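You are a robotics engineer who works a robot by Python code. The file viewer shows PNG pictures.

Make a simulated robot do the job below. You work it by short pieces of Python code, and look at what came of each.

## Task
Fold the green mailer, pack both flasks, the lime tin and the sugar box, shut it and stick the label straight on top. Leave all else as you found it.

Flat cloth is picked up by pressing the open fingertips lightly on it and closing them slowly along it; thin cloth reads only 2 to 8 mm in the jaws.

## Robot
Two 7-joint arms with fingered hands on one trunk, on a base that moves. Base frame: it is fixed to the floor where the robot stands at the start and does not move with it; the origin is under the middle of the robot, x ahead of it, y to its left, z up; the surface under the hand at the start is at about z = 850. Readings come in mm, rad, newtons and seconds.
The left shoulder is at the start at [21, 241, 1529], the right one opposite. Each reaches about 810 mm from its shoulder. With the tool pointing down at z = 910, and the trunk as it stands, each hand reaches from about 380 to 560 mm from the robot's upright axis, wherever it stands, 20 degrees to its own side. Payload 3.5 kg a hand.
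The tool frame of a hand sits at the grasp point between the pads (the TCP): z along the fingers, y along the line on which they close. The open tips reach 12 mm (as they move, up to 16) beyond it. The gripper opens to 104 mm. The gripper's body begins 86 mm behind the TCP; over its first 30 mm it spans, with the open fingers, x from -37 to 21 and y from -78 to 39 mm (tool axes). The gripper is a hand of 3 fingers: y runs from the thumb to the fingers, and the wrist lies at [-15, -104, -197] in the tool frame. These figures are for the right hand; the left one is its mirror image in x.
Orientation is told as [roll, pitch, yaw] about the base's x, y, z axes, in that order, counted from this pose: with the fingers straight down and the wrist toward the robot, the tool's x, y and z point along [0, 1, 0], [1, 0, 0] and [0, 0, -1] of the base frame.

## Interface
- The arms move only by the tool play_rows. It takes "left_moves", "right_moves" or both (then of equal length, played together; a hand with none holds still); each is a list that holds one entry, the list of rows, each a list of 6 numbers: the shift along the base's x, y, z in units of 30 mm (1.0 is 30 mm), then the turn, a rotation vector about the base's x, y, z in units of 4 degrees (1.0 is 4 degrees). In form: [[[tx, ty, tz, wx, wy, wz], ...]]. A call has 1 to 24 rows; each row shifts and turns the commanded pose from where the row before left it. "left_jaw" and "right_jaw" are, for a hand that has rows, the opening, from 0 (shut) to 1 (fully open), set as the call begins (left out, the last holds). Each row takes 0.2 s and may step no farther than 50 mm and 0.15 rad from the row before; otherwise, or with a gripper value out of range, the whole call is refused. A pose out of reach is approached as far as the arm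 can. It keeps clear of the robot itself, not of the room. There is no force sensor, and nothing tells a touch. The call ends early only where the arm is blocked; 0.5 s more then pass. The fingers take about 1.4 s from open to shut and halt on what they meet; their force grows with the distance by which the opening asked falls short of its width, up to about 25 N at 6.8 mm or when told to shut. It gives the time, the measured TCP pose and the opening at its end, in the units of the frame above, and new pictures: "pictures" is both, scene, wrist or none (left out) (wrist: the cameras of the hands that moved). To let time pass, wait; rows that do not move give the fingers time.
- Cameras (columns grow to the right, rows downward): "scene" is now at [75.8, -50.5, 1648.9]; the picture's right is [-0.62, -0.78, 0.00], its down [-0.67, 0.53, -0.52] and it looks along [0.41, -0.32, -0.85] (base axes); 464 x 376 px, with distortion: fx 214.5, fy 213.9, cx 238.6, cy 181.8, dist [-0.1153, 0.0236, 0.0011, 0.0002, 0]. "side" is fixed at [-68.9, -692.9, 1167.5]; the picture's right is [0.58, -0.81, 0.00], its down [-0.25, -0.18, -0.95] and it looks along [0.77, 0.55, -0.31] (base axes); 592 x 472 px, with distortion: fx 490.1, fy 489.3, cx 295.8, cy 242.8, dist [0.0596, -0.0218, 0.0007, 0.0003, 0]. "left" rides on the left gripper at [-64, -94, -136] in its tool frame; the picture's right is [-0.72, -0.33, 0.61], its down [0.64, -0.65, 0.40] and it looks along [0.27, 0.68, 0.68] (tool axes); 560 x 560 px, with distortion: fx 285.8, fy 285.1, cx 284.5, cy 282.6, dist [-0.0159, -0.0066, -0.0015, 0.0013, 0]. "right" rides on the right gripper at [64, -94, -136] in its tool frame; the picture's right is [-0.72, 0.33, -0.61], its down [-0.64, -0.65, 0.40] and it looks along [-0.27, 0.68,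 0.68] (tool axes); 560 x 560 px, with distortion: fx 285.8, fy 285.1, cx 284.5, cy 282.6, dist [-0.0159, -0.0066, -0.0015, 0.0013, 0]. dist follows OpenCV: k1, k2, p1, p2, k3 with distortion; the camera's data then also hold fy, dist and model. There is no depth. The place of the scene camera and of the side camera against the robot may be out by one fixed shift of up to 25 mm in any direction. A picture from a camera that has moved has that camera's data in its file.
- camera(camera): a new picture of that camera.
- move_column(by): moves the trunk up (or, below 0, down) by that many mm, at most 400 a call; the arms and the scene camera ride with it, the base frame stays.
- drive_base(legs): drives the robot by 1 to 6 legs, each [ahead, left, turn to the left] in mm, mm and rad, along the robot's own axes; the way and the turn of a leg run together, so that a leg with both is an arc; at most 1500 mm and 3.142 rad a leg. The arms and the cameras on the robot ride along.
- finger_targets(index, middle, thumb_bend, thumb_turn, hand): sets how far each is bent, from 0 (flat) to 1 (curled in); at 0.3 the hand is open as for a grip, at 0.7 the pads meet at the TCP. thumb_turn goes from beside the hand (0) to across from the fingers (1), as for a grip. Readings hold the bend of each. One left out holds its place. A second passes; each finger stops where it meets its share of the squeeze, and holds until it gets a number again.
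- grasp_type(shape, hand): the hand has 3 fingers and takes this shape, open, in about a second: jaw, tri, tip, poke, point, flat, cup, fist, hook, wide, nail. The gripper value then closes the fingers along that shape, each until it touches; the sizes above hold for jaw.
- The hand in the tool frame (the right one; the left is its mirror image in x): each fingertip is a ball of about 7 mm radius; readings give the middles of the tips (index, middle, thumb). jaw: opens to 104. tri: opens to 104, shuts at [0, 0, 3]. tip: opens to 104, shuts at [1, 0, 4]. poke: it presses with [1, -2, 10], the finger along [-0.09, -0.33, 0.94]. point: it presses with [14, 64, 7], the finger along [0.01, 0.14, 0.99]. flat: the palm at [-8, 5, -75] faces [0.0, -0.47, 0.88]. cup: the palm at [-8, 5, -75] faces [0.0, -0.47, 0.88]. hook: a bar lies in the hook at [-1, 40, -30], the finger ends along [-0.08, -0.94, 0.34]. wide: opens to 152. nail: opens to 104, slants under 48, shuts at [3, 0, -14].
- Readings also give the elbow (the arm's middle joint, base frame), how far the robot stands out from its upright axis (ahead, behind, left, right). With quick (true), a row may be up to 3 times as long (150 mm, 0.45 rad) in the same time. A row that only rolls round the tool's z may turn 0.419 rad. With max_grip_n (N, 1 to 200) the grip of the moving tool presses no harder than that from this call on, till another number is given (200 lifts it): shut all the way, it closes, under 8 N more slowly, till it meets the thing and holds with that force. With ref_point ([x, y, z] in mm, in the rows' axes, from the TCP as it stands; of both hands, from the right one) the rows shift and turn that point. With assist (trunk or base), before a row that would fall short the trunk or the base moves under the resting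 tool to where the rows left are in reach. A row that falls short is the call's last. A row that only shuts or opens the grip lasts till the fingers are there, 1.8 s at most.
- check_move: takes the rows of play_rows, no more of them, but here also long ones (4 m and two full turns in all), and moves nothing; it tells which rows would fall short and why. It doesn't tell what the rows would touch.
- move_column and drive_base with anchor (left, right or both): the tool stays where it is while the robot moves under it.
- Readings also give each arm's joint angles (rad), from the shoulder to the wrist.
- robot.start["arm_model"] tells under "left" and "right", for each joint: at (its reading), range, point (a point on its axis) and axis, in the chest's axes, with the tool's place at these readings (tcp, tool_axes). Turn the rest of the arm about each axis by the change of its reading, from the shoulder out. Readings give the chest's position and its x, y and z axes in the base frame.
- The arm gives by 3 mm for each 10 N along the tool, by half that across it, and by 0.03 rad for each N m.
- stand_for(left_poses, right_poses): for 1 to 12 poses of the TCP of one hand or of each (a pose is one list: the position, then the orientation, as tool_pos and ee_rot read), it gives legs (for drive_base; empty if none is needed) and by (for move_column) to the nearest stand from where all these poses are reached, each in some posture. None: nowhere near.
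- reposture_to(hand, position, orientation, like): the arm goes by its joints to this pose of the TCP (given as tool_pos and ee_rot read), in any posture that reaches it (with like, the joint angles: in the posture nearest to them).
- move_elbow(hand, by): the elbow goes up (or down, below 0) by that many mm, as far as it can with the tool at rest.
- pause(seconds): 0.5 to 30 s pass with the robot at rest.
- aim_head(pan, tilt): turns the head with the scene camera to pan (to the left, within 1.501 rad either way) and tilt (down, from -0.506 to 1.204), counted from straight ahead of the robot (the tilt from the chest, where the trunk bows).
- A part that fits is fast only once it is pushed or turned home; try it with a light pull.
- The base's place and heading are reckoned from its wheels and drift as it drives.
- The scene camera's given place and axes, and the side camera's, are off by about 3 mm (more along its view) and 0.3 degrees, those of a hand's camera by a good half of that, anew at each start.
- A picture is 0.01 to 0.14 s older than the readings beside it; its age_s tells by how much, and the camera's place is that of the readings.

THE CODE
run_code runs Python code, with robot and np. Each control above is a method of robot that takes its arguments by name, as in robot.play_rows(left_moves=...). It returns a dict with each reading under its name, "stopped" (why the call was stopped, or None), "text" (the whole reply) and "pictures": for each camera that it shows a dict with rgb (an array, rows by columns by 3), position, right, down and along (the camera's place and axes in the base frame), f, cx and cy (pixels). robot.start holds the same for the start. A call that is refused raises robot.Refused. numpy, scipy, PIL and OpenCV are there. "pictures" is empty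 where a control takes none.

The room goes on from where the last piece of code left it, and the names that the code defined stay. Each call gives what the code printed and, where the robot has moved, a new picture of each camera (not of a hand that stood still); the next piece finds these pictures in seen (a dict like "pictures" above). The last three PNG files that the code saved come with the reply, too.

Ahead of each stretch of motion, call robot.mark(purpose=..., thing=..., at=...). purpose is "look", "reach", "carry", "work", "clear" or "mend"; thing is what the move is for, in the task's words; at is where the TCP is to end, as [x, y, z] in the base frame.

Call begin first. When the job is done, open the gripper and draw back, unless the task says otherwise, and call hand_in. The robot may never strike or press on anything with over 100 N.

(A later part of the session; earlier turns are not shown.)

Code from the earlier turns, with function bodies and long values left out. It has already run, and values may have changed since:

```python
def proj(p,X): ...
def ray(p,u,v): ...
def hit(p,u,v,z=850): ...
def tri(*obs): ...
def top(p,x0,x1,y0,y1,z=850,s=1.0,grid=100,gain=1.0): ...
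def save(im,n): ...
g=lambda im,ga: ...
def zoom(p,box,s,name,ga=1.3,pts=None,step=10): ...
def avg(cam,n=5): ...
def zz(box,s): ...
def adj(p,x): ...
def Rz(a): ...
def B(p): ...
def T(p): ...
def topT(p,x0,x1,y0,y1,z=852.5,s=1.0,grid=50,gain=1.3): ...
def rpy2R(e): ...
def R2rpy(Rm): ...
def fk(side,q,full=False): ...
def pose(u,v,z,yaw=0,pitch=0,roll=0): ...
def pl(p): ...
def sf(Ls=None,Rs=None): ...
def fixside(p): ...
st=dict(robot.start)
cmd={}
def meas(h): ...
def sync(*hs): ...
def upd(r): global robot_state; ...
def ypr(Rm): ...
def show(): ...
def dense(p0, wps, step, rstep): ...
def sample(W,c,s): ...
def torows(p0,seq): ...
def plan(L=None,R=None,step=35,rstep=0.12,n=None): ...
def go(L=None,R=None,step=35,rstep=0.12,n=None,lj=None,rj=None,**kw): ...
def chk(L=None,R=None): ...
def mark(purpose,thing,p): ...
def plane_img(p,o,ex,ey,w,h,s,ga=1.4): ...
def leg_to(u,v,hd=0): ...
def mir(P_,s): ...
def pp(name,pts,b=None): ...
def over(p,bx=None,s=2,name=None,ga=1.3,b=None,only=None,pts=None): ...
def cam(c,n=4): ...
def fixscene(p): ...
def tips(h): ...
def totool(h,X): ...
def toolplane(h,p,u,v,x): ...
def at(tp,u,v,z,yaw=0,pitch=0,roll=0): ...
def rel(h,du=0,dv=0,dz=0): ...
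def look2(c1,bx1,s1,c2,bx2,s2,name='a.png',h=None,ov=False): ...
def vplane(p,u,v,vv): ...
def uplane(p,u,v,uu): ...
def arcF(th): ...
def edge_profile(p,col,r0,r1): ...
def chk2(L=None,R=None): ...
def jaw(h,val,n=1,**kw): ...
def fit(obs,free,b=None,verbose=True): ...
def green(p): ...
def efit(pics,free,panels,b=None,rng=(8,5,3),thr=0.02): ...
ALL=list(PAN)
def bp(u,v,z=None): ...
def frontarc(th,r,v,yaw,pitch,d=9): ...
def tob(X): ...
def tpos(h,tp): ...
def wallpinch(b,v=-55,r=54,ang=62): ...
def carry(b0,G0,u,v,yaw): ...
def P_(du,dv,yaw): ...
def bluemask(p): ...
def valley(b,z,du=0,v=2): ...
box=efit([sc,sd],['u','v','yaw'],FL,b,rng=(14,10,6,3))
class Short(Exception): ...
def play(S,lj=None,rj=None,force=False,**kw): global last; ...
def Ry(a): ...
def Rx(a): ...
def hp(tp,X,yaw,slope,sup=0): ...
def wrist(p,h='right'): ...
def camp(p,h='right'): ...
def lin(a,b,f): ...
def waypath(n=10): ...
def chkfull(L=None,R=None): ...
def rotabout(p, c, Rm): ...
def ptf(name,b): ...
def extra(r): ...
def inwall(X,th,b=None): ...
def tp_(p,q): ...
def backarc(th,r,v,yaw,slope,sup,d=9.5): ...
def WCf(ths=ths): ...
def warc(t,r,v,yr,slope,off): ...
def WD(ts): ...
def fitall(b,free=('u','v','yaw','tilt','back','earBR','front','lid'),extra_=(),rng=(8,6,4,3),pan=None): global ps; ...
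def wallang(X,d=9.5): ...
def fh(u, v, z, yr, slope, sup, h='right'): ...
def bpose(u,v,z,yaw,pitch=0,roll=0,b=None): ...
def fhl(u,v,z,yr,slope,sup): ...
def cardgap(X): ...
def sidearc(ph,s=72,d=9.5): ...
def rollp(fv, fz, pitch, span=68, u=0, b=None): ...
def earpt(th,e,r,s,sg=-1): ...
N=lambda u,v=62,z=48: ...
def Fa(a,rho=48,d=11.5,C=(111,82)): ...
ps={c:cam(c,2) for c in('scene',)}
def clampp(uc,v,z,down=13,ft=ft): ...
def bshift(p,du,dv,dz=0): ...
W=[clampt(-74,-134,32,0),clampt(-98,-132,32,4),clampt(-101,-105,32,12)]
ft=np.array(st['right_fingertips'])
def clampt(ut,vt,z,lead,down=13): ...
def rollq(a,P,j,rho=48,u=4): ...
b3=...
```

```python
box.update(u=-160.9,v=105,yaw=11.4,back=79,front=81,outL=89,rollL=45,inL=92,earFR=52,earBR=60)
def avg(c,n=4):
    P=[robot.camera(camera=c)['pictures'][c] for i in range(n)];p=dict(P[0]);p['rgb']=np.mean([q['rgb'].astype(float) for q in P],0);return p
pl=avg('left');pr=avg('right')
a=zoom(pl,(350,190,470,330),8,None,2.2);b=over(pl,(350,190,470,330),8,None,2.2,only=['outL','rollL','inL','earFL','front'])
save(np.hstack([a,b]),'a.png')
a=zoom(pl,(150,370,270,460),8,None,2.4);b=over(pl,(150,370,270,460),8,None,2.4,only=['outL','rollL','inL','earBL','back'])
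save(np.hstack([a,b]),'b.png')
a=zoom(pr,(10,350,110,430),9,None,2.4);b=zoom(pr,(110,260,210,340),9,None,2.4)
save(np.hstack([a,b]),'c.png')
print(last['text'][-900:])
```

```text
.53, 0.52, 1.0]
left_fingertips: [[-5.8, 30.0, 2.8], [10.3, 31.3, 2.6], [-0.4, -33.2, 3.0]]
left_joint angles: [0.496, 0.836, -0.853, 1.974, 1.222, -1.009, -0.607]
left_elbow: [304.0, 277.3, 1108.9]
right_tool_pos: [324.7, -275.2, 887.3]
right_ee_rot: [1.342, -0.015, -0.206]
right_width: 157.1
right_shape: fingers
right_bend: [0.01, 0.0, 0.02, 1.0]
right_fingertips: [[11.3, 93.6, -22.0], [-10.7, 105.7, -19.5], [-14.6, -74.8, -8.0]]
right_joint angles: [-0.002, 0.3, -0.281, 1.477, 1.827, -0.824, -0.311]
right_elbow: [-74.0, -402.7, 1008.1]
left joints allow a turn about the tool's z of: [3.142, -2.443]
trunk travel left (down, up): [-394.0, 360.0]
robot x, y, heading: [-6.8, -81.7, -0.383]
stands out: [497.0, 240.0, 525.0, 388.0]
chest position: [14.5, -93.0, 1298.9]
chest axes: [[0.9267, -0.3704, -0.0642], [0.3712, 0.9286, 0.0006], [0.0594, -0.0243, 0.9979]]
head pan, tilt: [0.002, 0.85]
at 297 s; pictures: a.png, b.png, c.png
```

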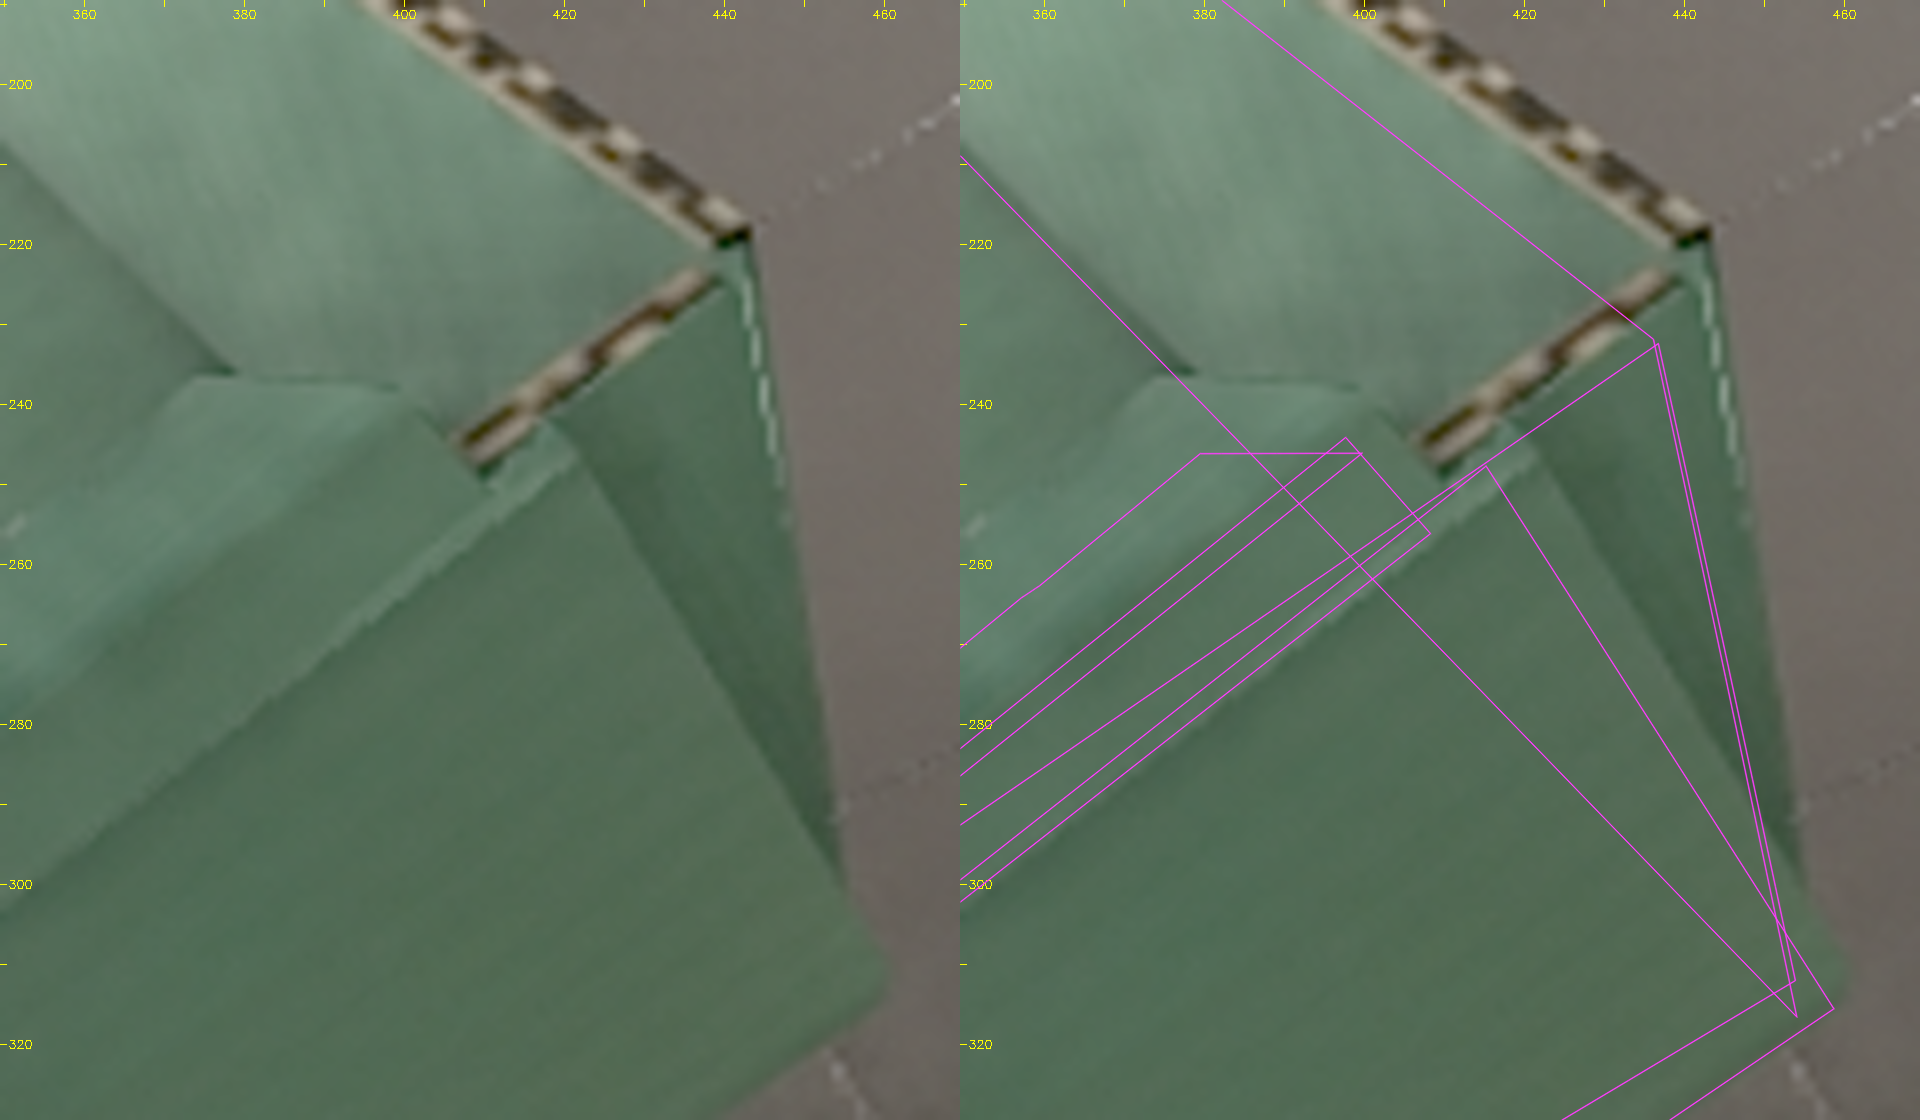

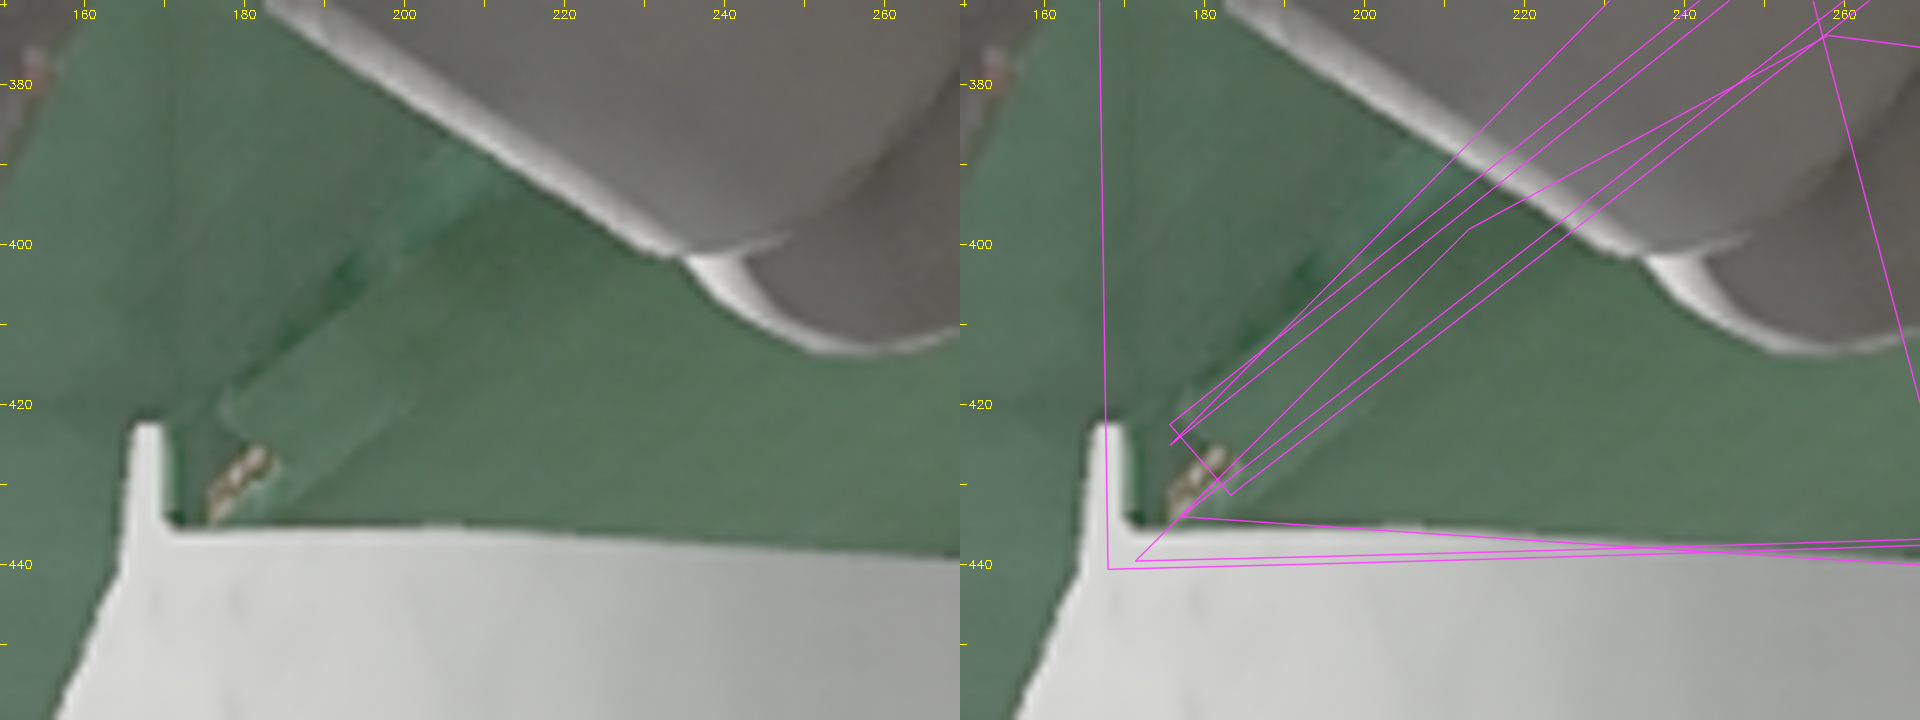

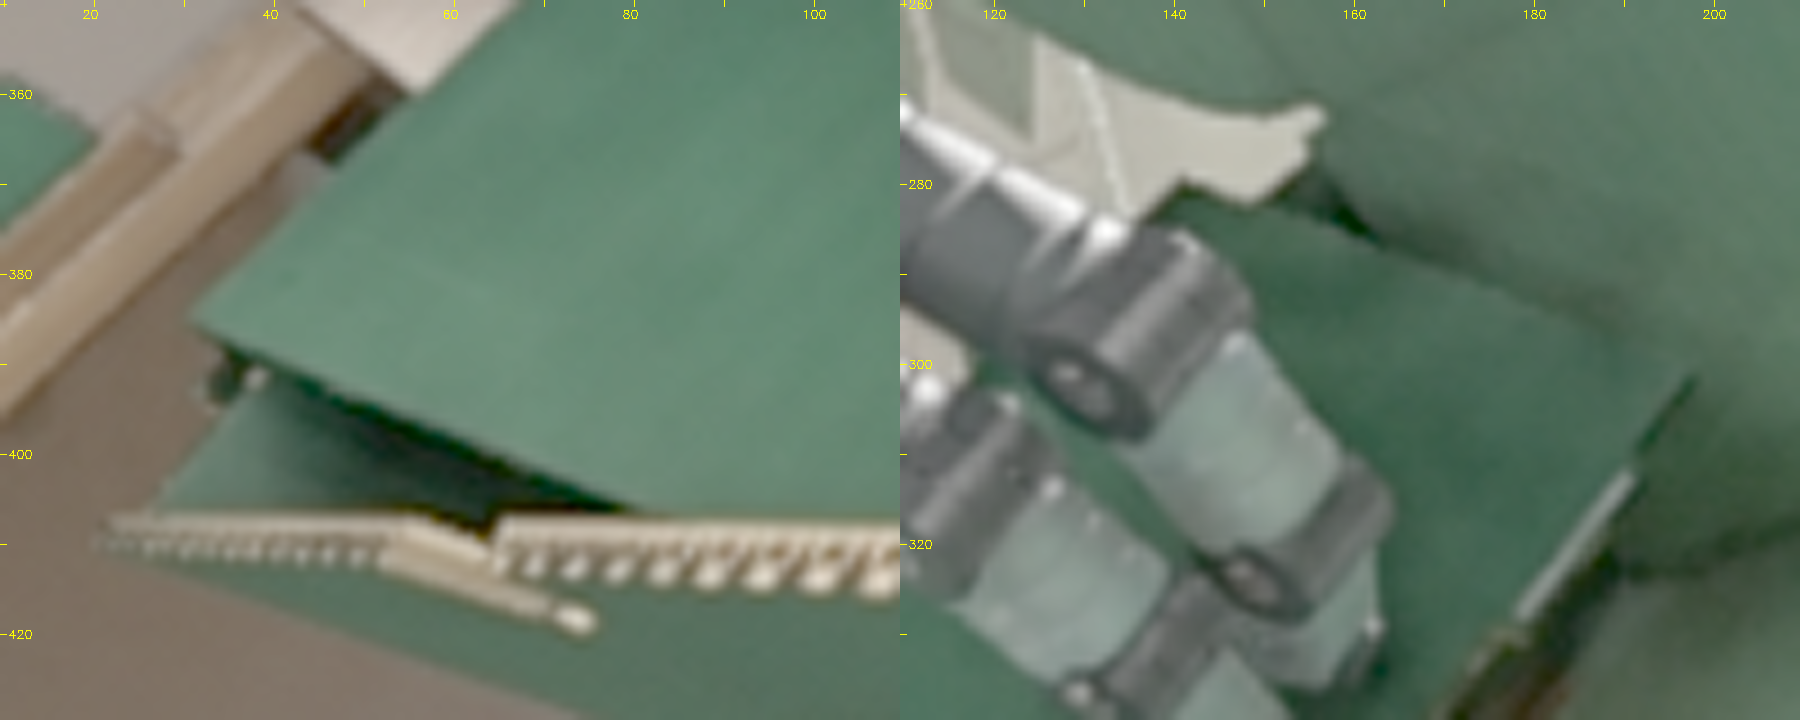

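```python
mark('mend','front and back wall of the green mailer',cmd['right'])
go(R=bshift(cmd['right'],0,-30),step=15)
upd(robot.grasp_type(shape='wide',hand='right'));print(st['right_bend'],st['right_fingertips'])
upd(robot.finger_targets(index=0.0,middle=0.0,hand='right'));print(st['right_bend'],st['right_fingertips'])
show();print(np.round([tob(t) for t in tips('right')]))
b3=fitall(box,free=('u','v','yaw','back','front','earBR','earFR'),extra_=['right','left'],rng=(8,6,4,3))
over(ps['right'],(0,0,560,560),2,'b.png',ga=1.8,b=b3,pts=tips('right'));None
```

```text
[0.13, 0.16, 0.0, 1.0] [[6.1, 83.6, -14.0], [-10.9, 84.2, -12.8], [-0.1, -82.9, -13.8]]
[0.0, 0.12, 0.0, 1.0] [[12.5, 96.5, -24.5], [-10.8, 89.7, -8.6], [0.5, -83.8, -14.7]]
left T [-174.8  196.3  902.7] ypr [-77.8  -1.9   0.5] err [ 2.6 -1.5  4.8] 1.1 w 48.2 jaw [0.53, 0.52, 0.51, 1.0] 
    tips [[-174.0, 165.7, 900.9], [-158.0, 167.9, 901.3], [-182.2, 228.6, 898.6]] elbow [-383.  504. 1109.] q [0.496, 0.836, -0.853, 1.974, 1.222, -1.007, -0.609]
right T [-150.3  -30.   887.9] ypr [10.4 -0.7 76.8] err [ 0.  -0.5 -1.2] 0.3 w 165.4 fingers [0.0, 0.12, 0.0, 1.0] 
    tips [[-51.8, -33.2, 906.9], [-60.0, -24.4, 880.5], [-230.2, -59.1, 890.7]] elbow [-476. -286. 1014.] q [0.016, 0.354, -0.258, 1.45, 1.892, -0.866, -0.33]
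t 300.4 chest [-512.9   52.1 1298.8] out [493.0, 240.0, 525.0, 404.0]
[[  80. -157.  907.]
 [  73. -147.  881.]
 [-100. -147.  891.]]
{'u': np.float64(-159.5), 'v': np.float64(104.9), 'yaw': np.float64(11.3), 'back': np.float64(79.3), 'front': np.float64(77.5), 'earBR': np.float64(49.0), 'earFR': np.float64(49.1)} n [396, 357, 285, 222] med 0.97
at 300 s; pictures: scene, right, side, a.png, b.png
```

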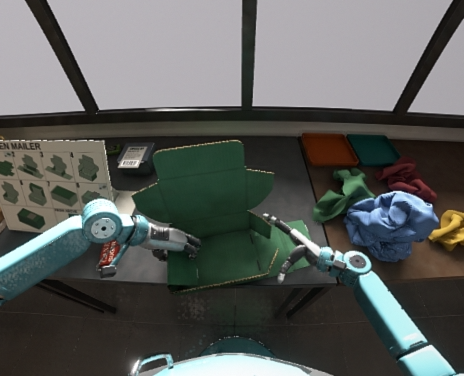

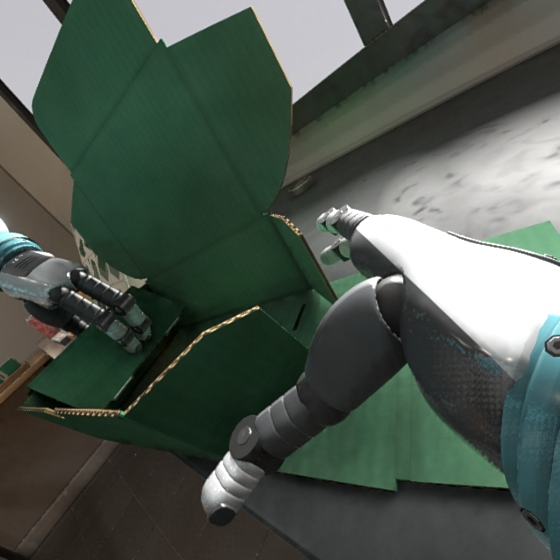

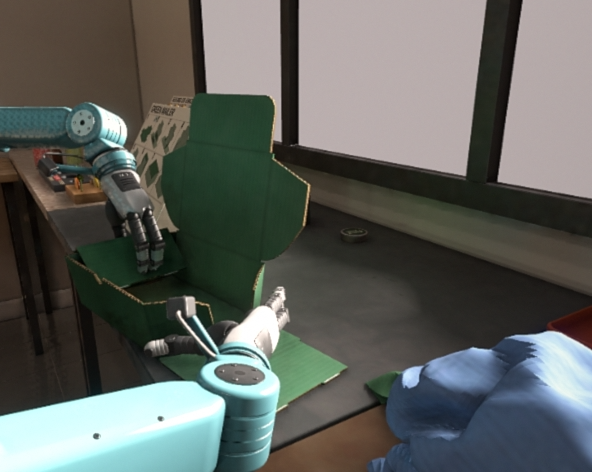

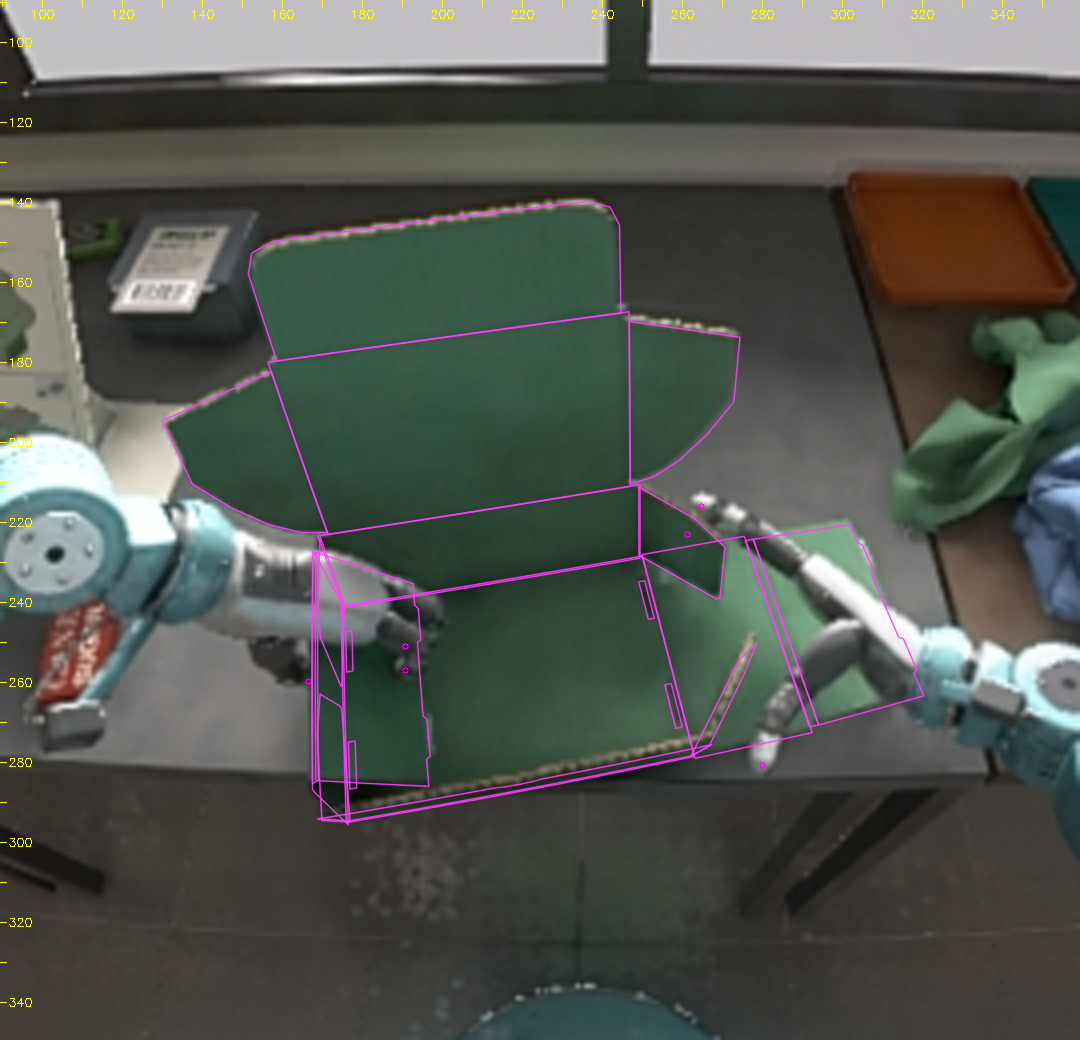

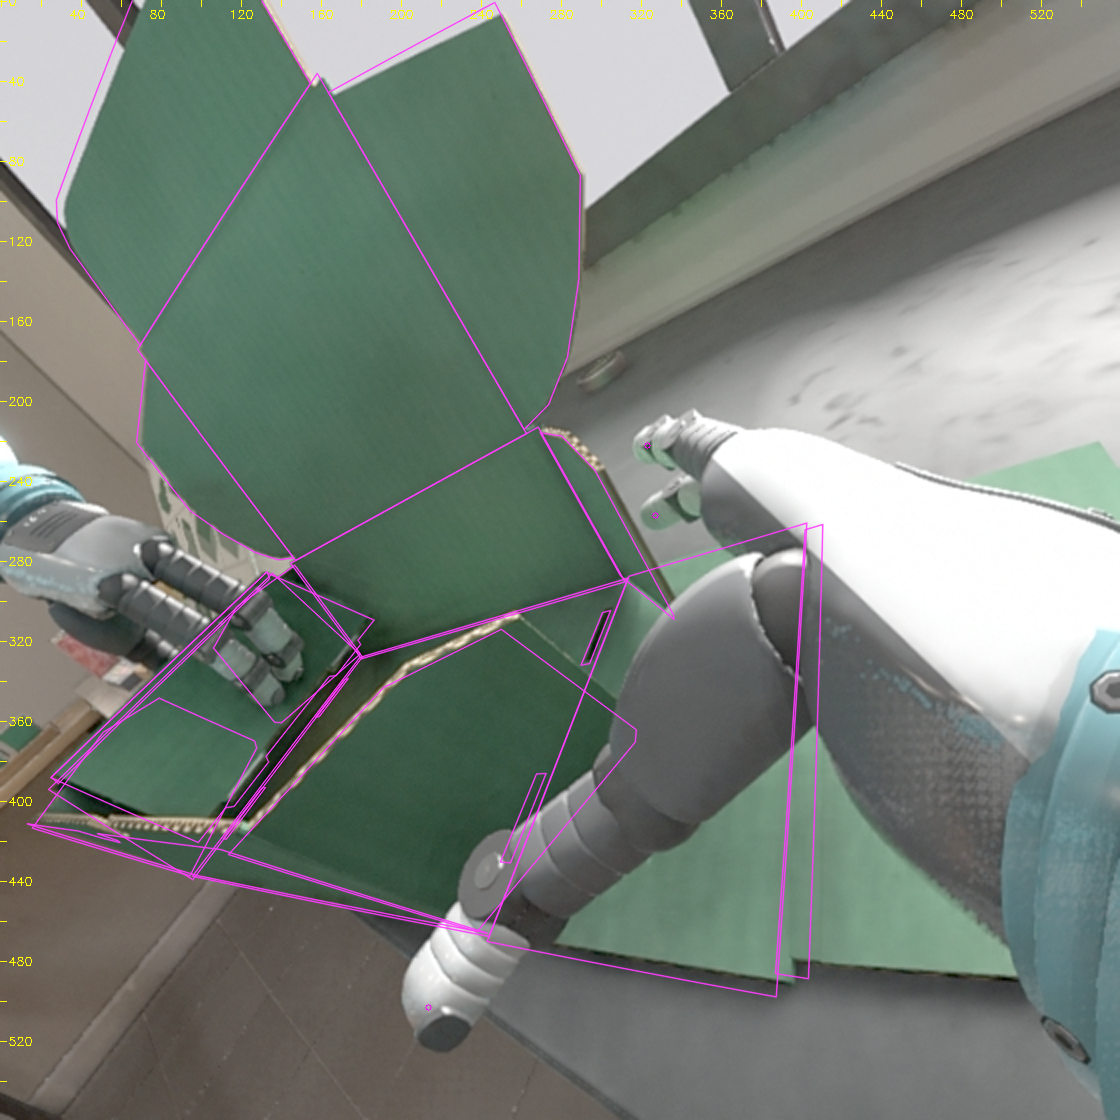

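```python
box.update(u=-160,v=105,yaw=11.3,front=80)
ft=np.array([[12.5,96.5,-24.5],[-10.8,105.9,-19],[0.5,-83.8,-14.7]])
W=[clampt(-95,-136,31,2),clampt(-95,-106,31,3)]
go(R=W[0],step=8,n=4)
print(st['right_fingertips'])
if st['right_fingertips'][1][1]<102: upd(robot.pause(seconds=0.6));print(st['right_fingertips'])
go(R=W[1],step=8)
show();print(np.round([tob(t) for t in tips('right')]))
b3=fitall(box,free=('u','v','yaw','back','front','earBR','earFR'),extra_=['right','left'],rng=(8,6,4,3))
over(ps['right'],(0,0,560,560),2,'b.png',ga=1.8,b=b3,pts=tips('right'));None
```

```text
[[12.5, 96.5, -24.5], [-11.3, 104.9, -19.0], [0.5, -83.8, -14.7]]
left T [-175.8  197.4  902.2] ypr [-77.7  -1.4   0.6] err [ 1.6 -0.4  4.3] 0.7 w 47.7 jaw [0.54, 0.53, 0.51, 1.0] 
    tips [[-175.5, 168.8, 899.4], [-158.2, 171.0, 899.8], [-182.5, 229.6, 898.9]] elbow [-384.  505. 1109.] q [0.496, 0.838, -0.853, 1.974, 1.218, -1.012, -0.606]
right T [-152.6    9.3  881. ] ypr [10.6 -3.  76.7] err [-0.2 -2.1 -2.1] 0.4 w 166.7 fingers [0.0, 0.0, 0.0, 1.0] 
    tips [[-54.0, 5.4, 902.4], [-43.7, 6.9, 880.0], [-232.3, -20.8, 878.6]] elbow [-476. -263. 1004.] q [0.019, 0.269, -0.291, 1.428, 1.854, -0.826, -0.396]
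t 303.0 chest [-512.7   51.9 1298.8] out [500.0, 240.0, 526.0, 378.0]
[[  84. -118.  902.]
 [  95. -119.  880.]
 [ -96. -109.  879.]]
{'u': np.float64(-160.9), 'v': np.float64(109.5), 'yaw': np.float64(10.6), 'back': np.float64(78.8), 'front': np.float64(81.5), 'earBR': np.float64(54.2), 'earFR': np.float64(63.8)} n [406, 351, 284, 182] med 0.92
at 303 s; pictures: scene, right, side, a.png, b.png
```

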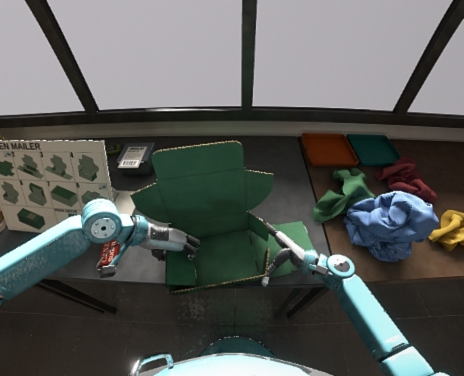

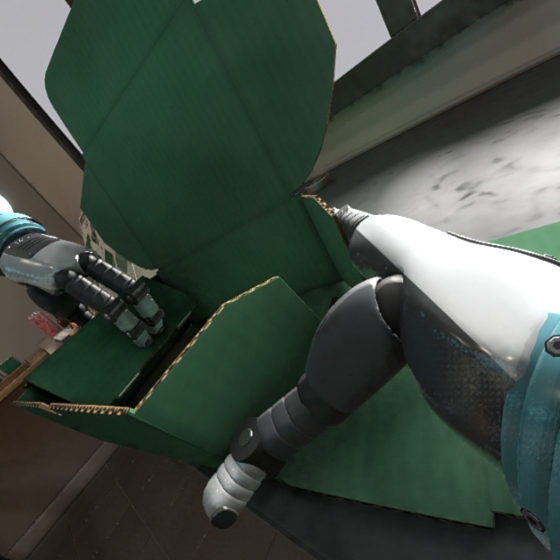

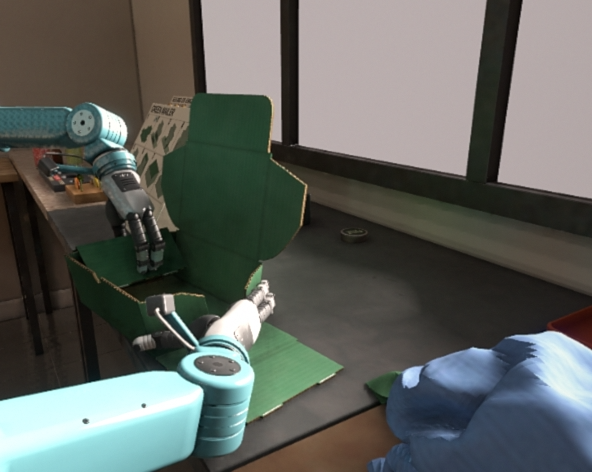

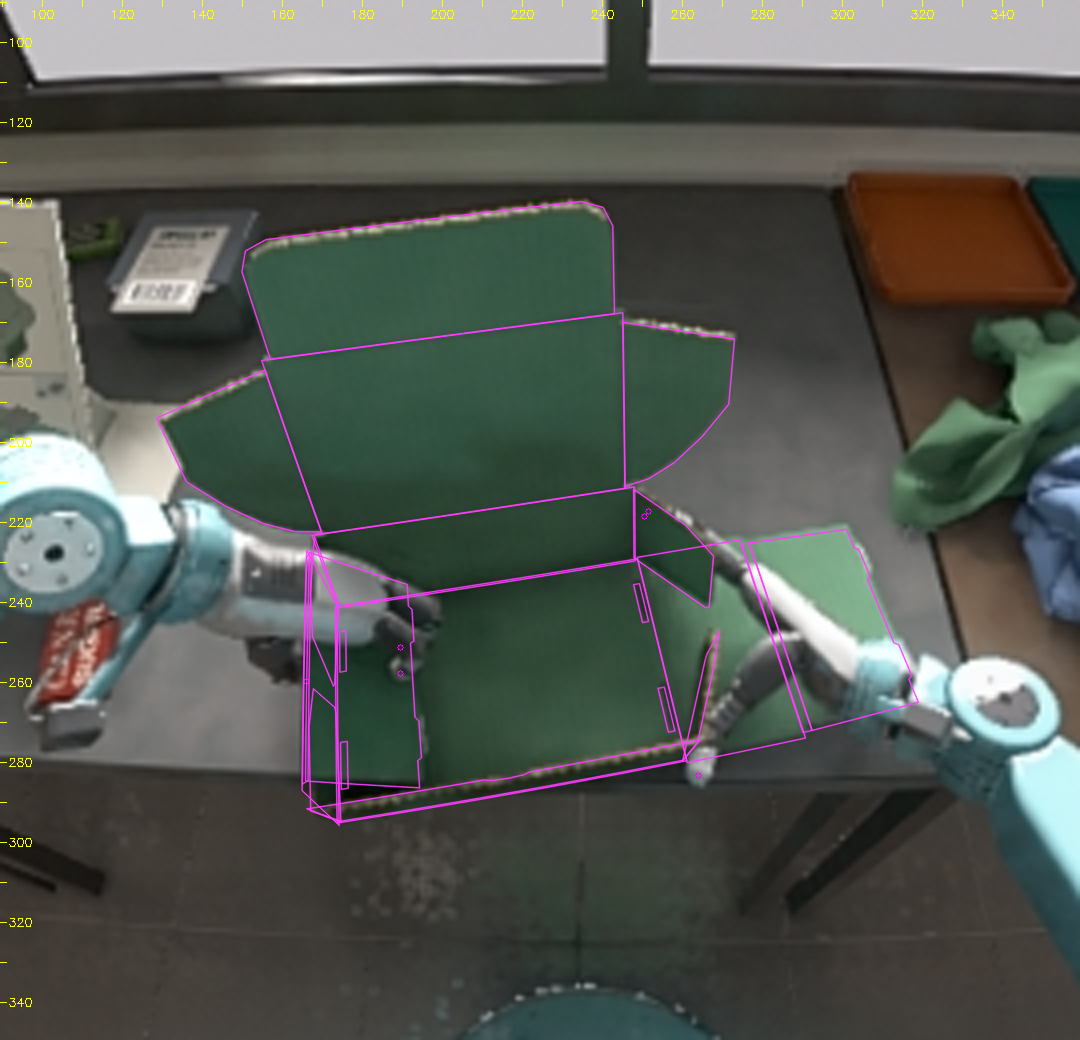

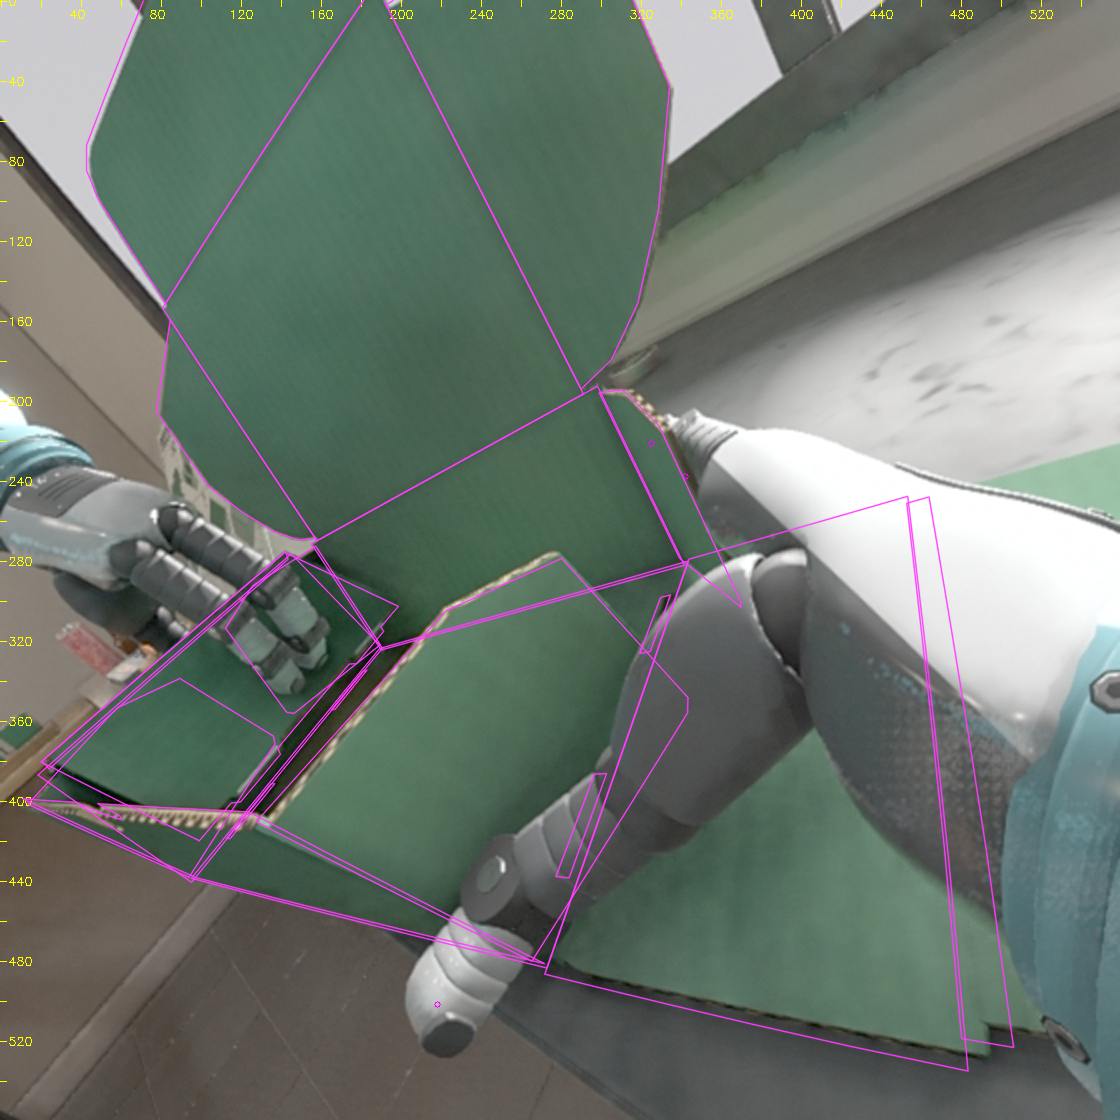

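```python
box.update(u=-160.9,v=109.5,yaw=10.6)
go(L=rel('left',0,0,-5),n=1)
go(R=[clampt(-95,-103,31,6.2),clampt(-86,-103,31,6),clampt(-85,-103,31,3.6)],step=4,rstep=0.04)
show();print(np.round([tob(t) for t in tips('right')]))
b3=fitall({**box,'front':87,'earFR':72,'earBR':56},free=('u','v','yaw','back','front','earBR','earFR'),extra_=['right','left'],rng=(8,6,4,3))
over(ps['right'],(0,0,560,560),2,'b.png',ga=1.8,b=b3,pts=tips('right'))
def tobb(X,b): return Rz(np.radians(b['yaw'])).T@(np.array(X,float)-[b['u'],b['v'],851.5])
print(np.round([tobb(t,b3) for t in tips('right')]),np.round([tobb(t,b3) for t in tips('left')]))
```

```text
left T [-173.5  200.8  896.4] ypr [-77.6  -1.    0.6] err [3.9 3.  3.5] 0.7 w 50.0 jaw [0.54, 0.53, 0.51, 1.0] 
    tips [[-173.2, 172.2, 893.4], [-156.4, 174.1, 893.5], [-181.1, 236.3, 892.9]] elbow [-384.  501. 1106.] q [0.496, 0.834, -0.859, 1.96, 1.208, -1.011, -0.609]
right T [-144.6   16.5  879.8] ypr [ 9.7 -2.8 76.5] err [ 0.3 -3.3 -3.3] 0.8 w 165.9 fingers [0.0, 0.0, 0.0, 1.0] 
    tips [[-47.6, 10.9, 901.2], [-35.8, 12.5, 878.6], [-224.8, -12.4, 877.7]] elbow [-471. -256. 1004.] q [0.035, 0.253, -0.3, 1.415, 1.834, -0.803, -0.384]
t 305.2 chest [-513.4   51.2 1299.5] out [508.0, 240.0, 525.0, 373.0]
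[[  93. -118.  901.]
 [ 105. -118.  879.]
 [ -85. -108.  878.]]
{'u': np.float64(-158.0), 'v': np.float64(117.1), 'yaw': np.float64(12.6), 'back': np.float64(79.3), 'front': np.float64(80.9), 'earBR': np.float64(52.5), 'earFR': np.float64(68.0)} n [404, 376, 282, 207] med 1.0
[[  85. -128.   50.]
 [  97. -129.   27.]
 [ -93. -112.   26.]] [[ -3.  57.  42.]
 [ 14.  55.  42.]
 [  3. 121.  41.]]
at 305 s; pictures: scene, right, left, side, a.png, b.png
```

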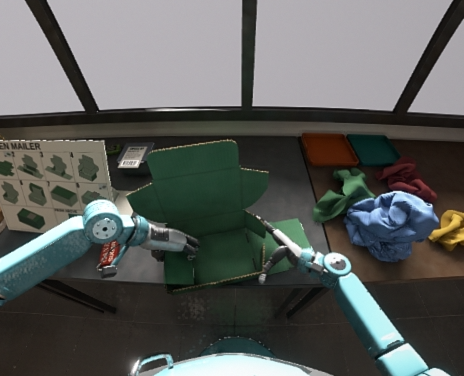

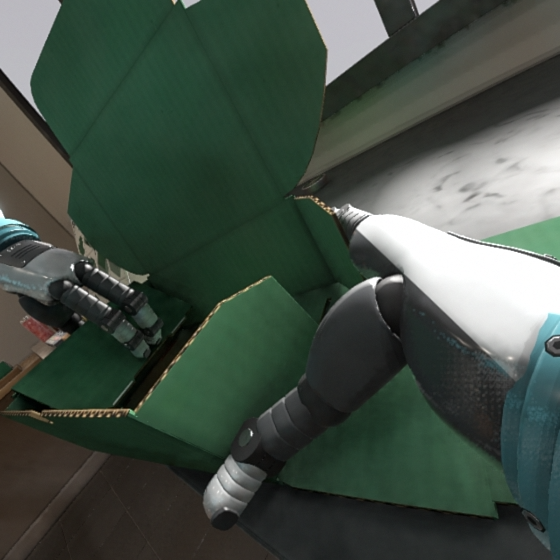

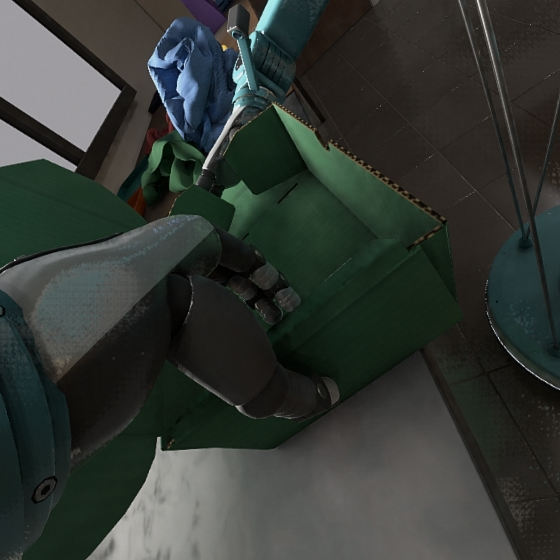

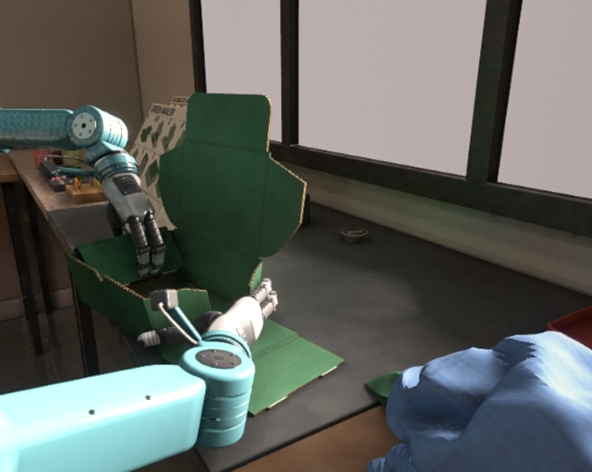

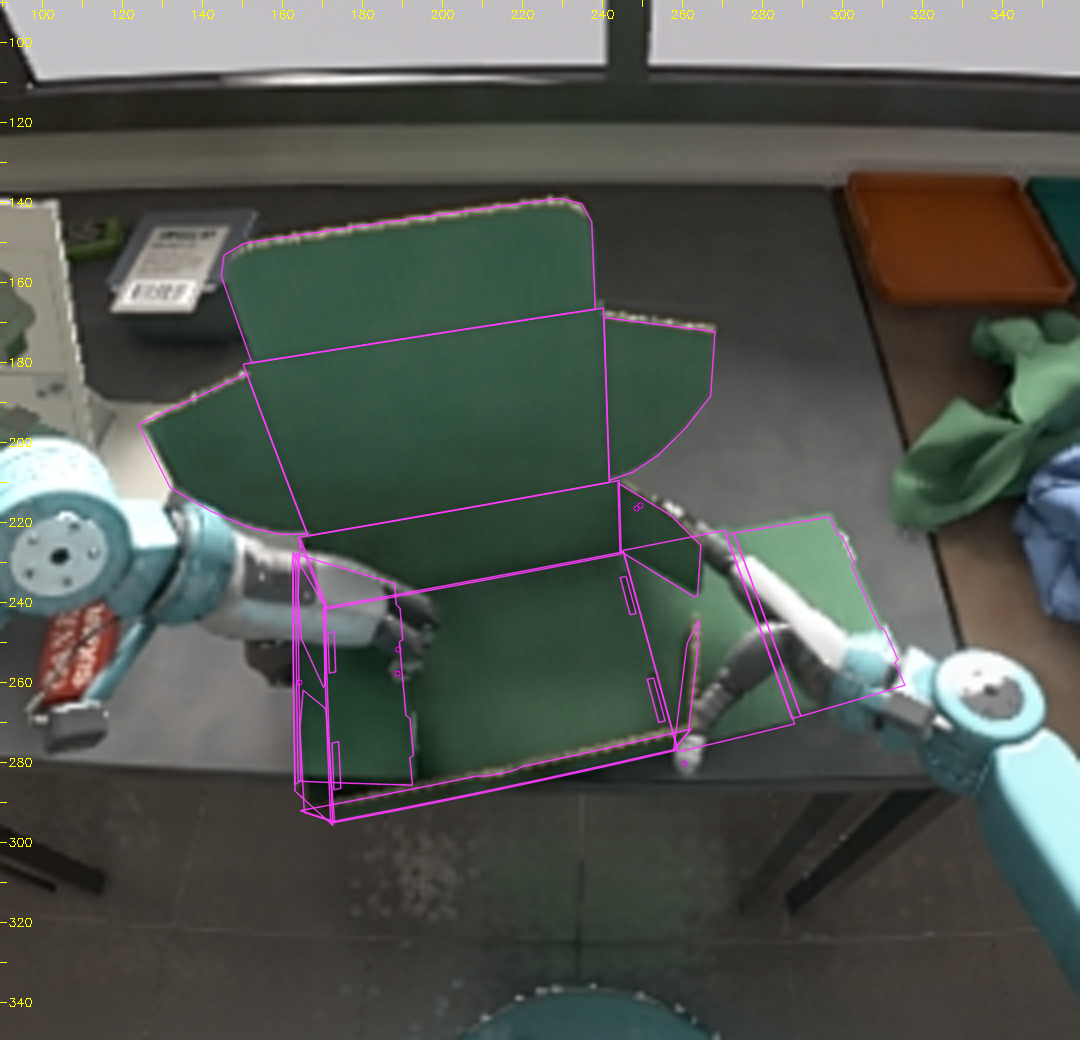

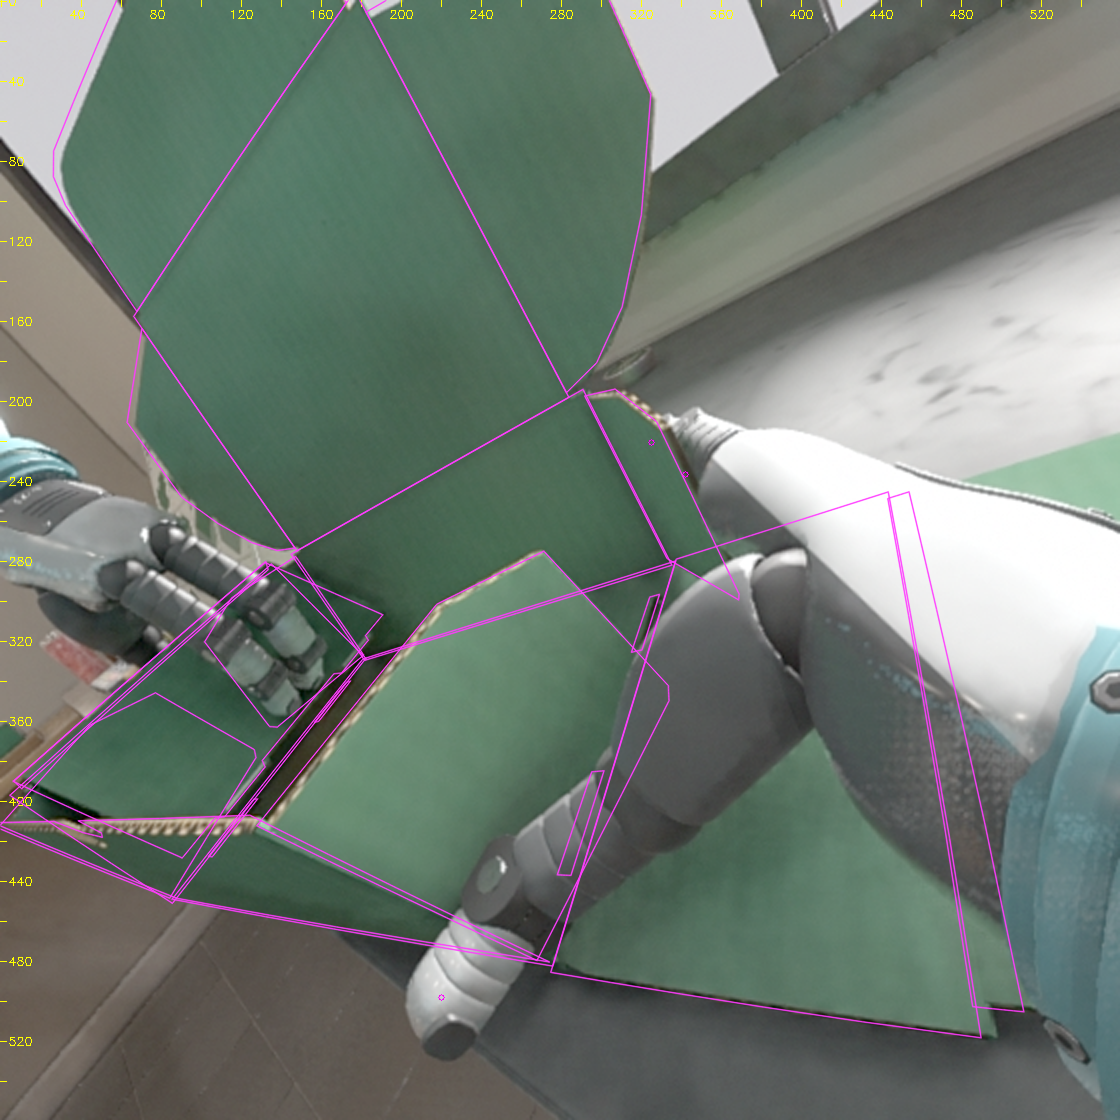

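```python
box.update({k:b3[k] for k in('u','v','yaw','back','front','earBR','earFR')})
go(L=rel('left',0,0,11),n=2)
upd(robot.finger_targets(index=1.0,hand='right'));print(st['right_bend'],st['right_fingertips'])
for i in range(5):
    b0=st['right_bend'][0]
    if b0>0.9: break
    upd(robot.pause(seconds=0.7));print(st['right_bend'],st['right_fingertips'])
    if st['right_bend'][0]-b0<0.02: break
show()
b3=fitall({**box,'earBR':85},free=('u','v','yaw','back','front','earBR','earFR'),extra_=['right','left'],rng=(10,6,4,3))
over(ps['right'],(0,0,560,560),2,'b.png',ga=1.8,b=b3,pts=tips('right'))
print(np.round([tobb(t,b3) for t in tips('right')]),np.round([tobb(t,b3) for t in tips('left')]))
```

```text
[0.08, 0.0, 0.0, 1.0] [[8.7, 87.6, -15.7], [-11.5, 106.4, -20.3], [-1.5, -83.9, -15.0]]
[0.08, 0.0, 0.0, 1.0] [[9.2, 87.9, -17.5], [-11.5, 106.4, -20.3], [-1.5, -83.9, -15.0]]
left T [-175.7  203.4  900.9] ypr [-77.6  -0.7   0.2] err [ 1.7  5.6 -3. ] 0.5 w 43.9 jaw [0.56, 0.55, 0.53, 1.0] 
    tips [[-175.8, 176.8, 896.7], [-159.6, 178.9, 898.5], [-182.9, 237.1, 896.6]] elbow [-387.  506. 1109.] q [0.499, 0.845, -0.853, 1.976, 1.216, -1.023, -0.599]
right T [-143.7   15.3  881.2] ypr [ 9.3 -2.8 76.5] err [ 1.2 -4.5 -1.9] 0.6 w 158.3 fingers [0.08, 0.0, 0.0, 1.0] 
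    tips [[-55.3, 14.7, 898.5], [-34.9, 10.3, 880.0], [-224.1, -13.0, 879.1]] elbow [-473. -254. 1003.] q [0.031, 0.251, -0.297, 1.417, 1.834, -0.796, -0.384]
t 307.7 chest [-512.1   52.5 1299.8] out [509.0, 240.0, 528.0, 372.0]
{'u': np.float64(-156.0), 'v': np.float64(116.7), 'yaw': np.float64(12.6), 'back': np.float64(79.8), 'front': np.float64(79.2), 'earBR': np.float64(76.9), 'earFR': np.float64(67.4)} n [409, 340, 280, 157] med 0.78
[[  76. -122.   47.]
 [  95. -130.   28.]
 [ -95. -112.   28.]] [[ -6.  63.  45.]
 [ 10.  62.  47.]
 [  0. 123.  45.]]
at 308 s; pictures: scene, right, left, side, a.png, b.png
```

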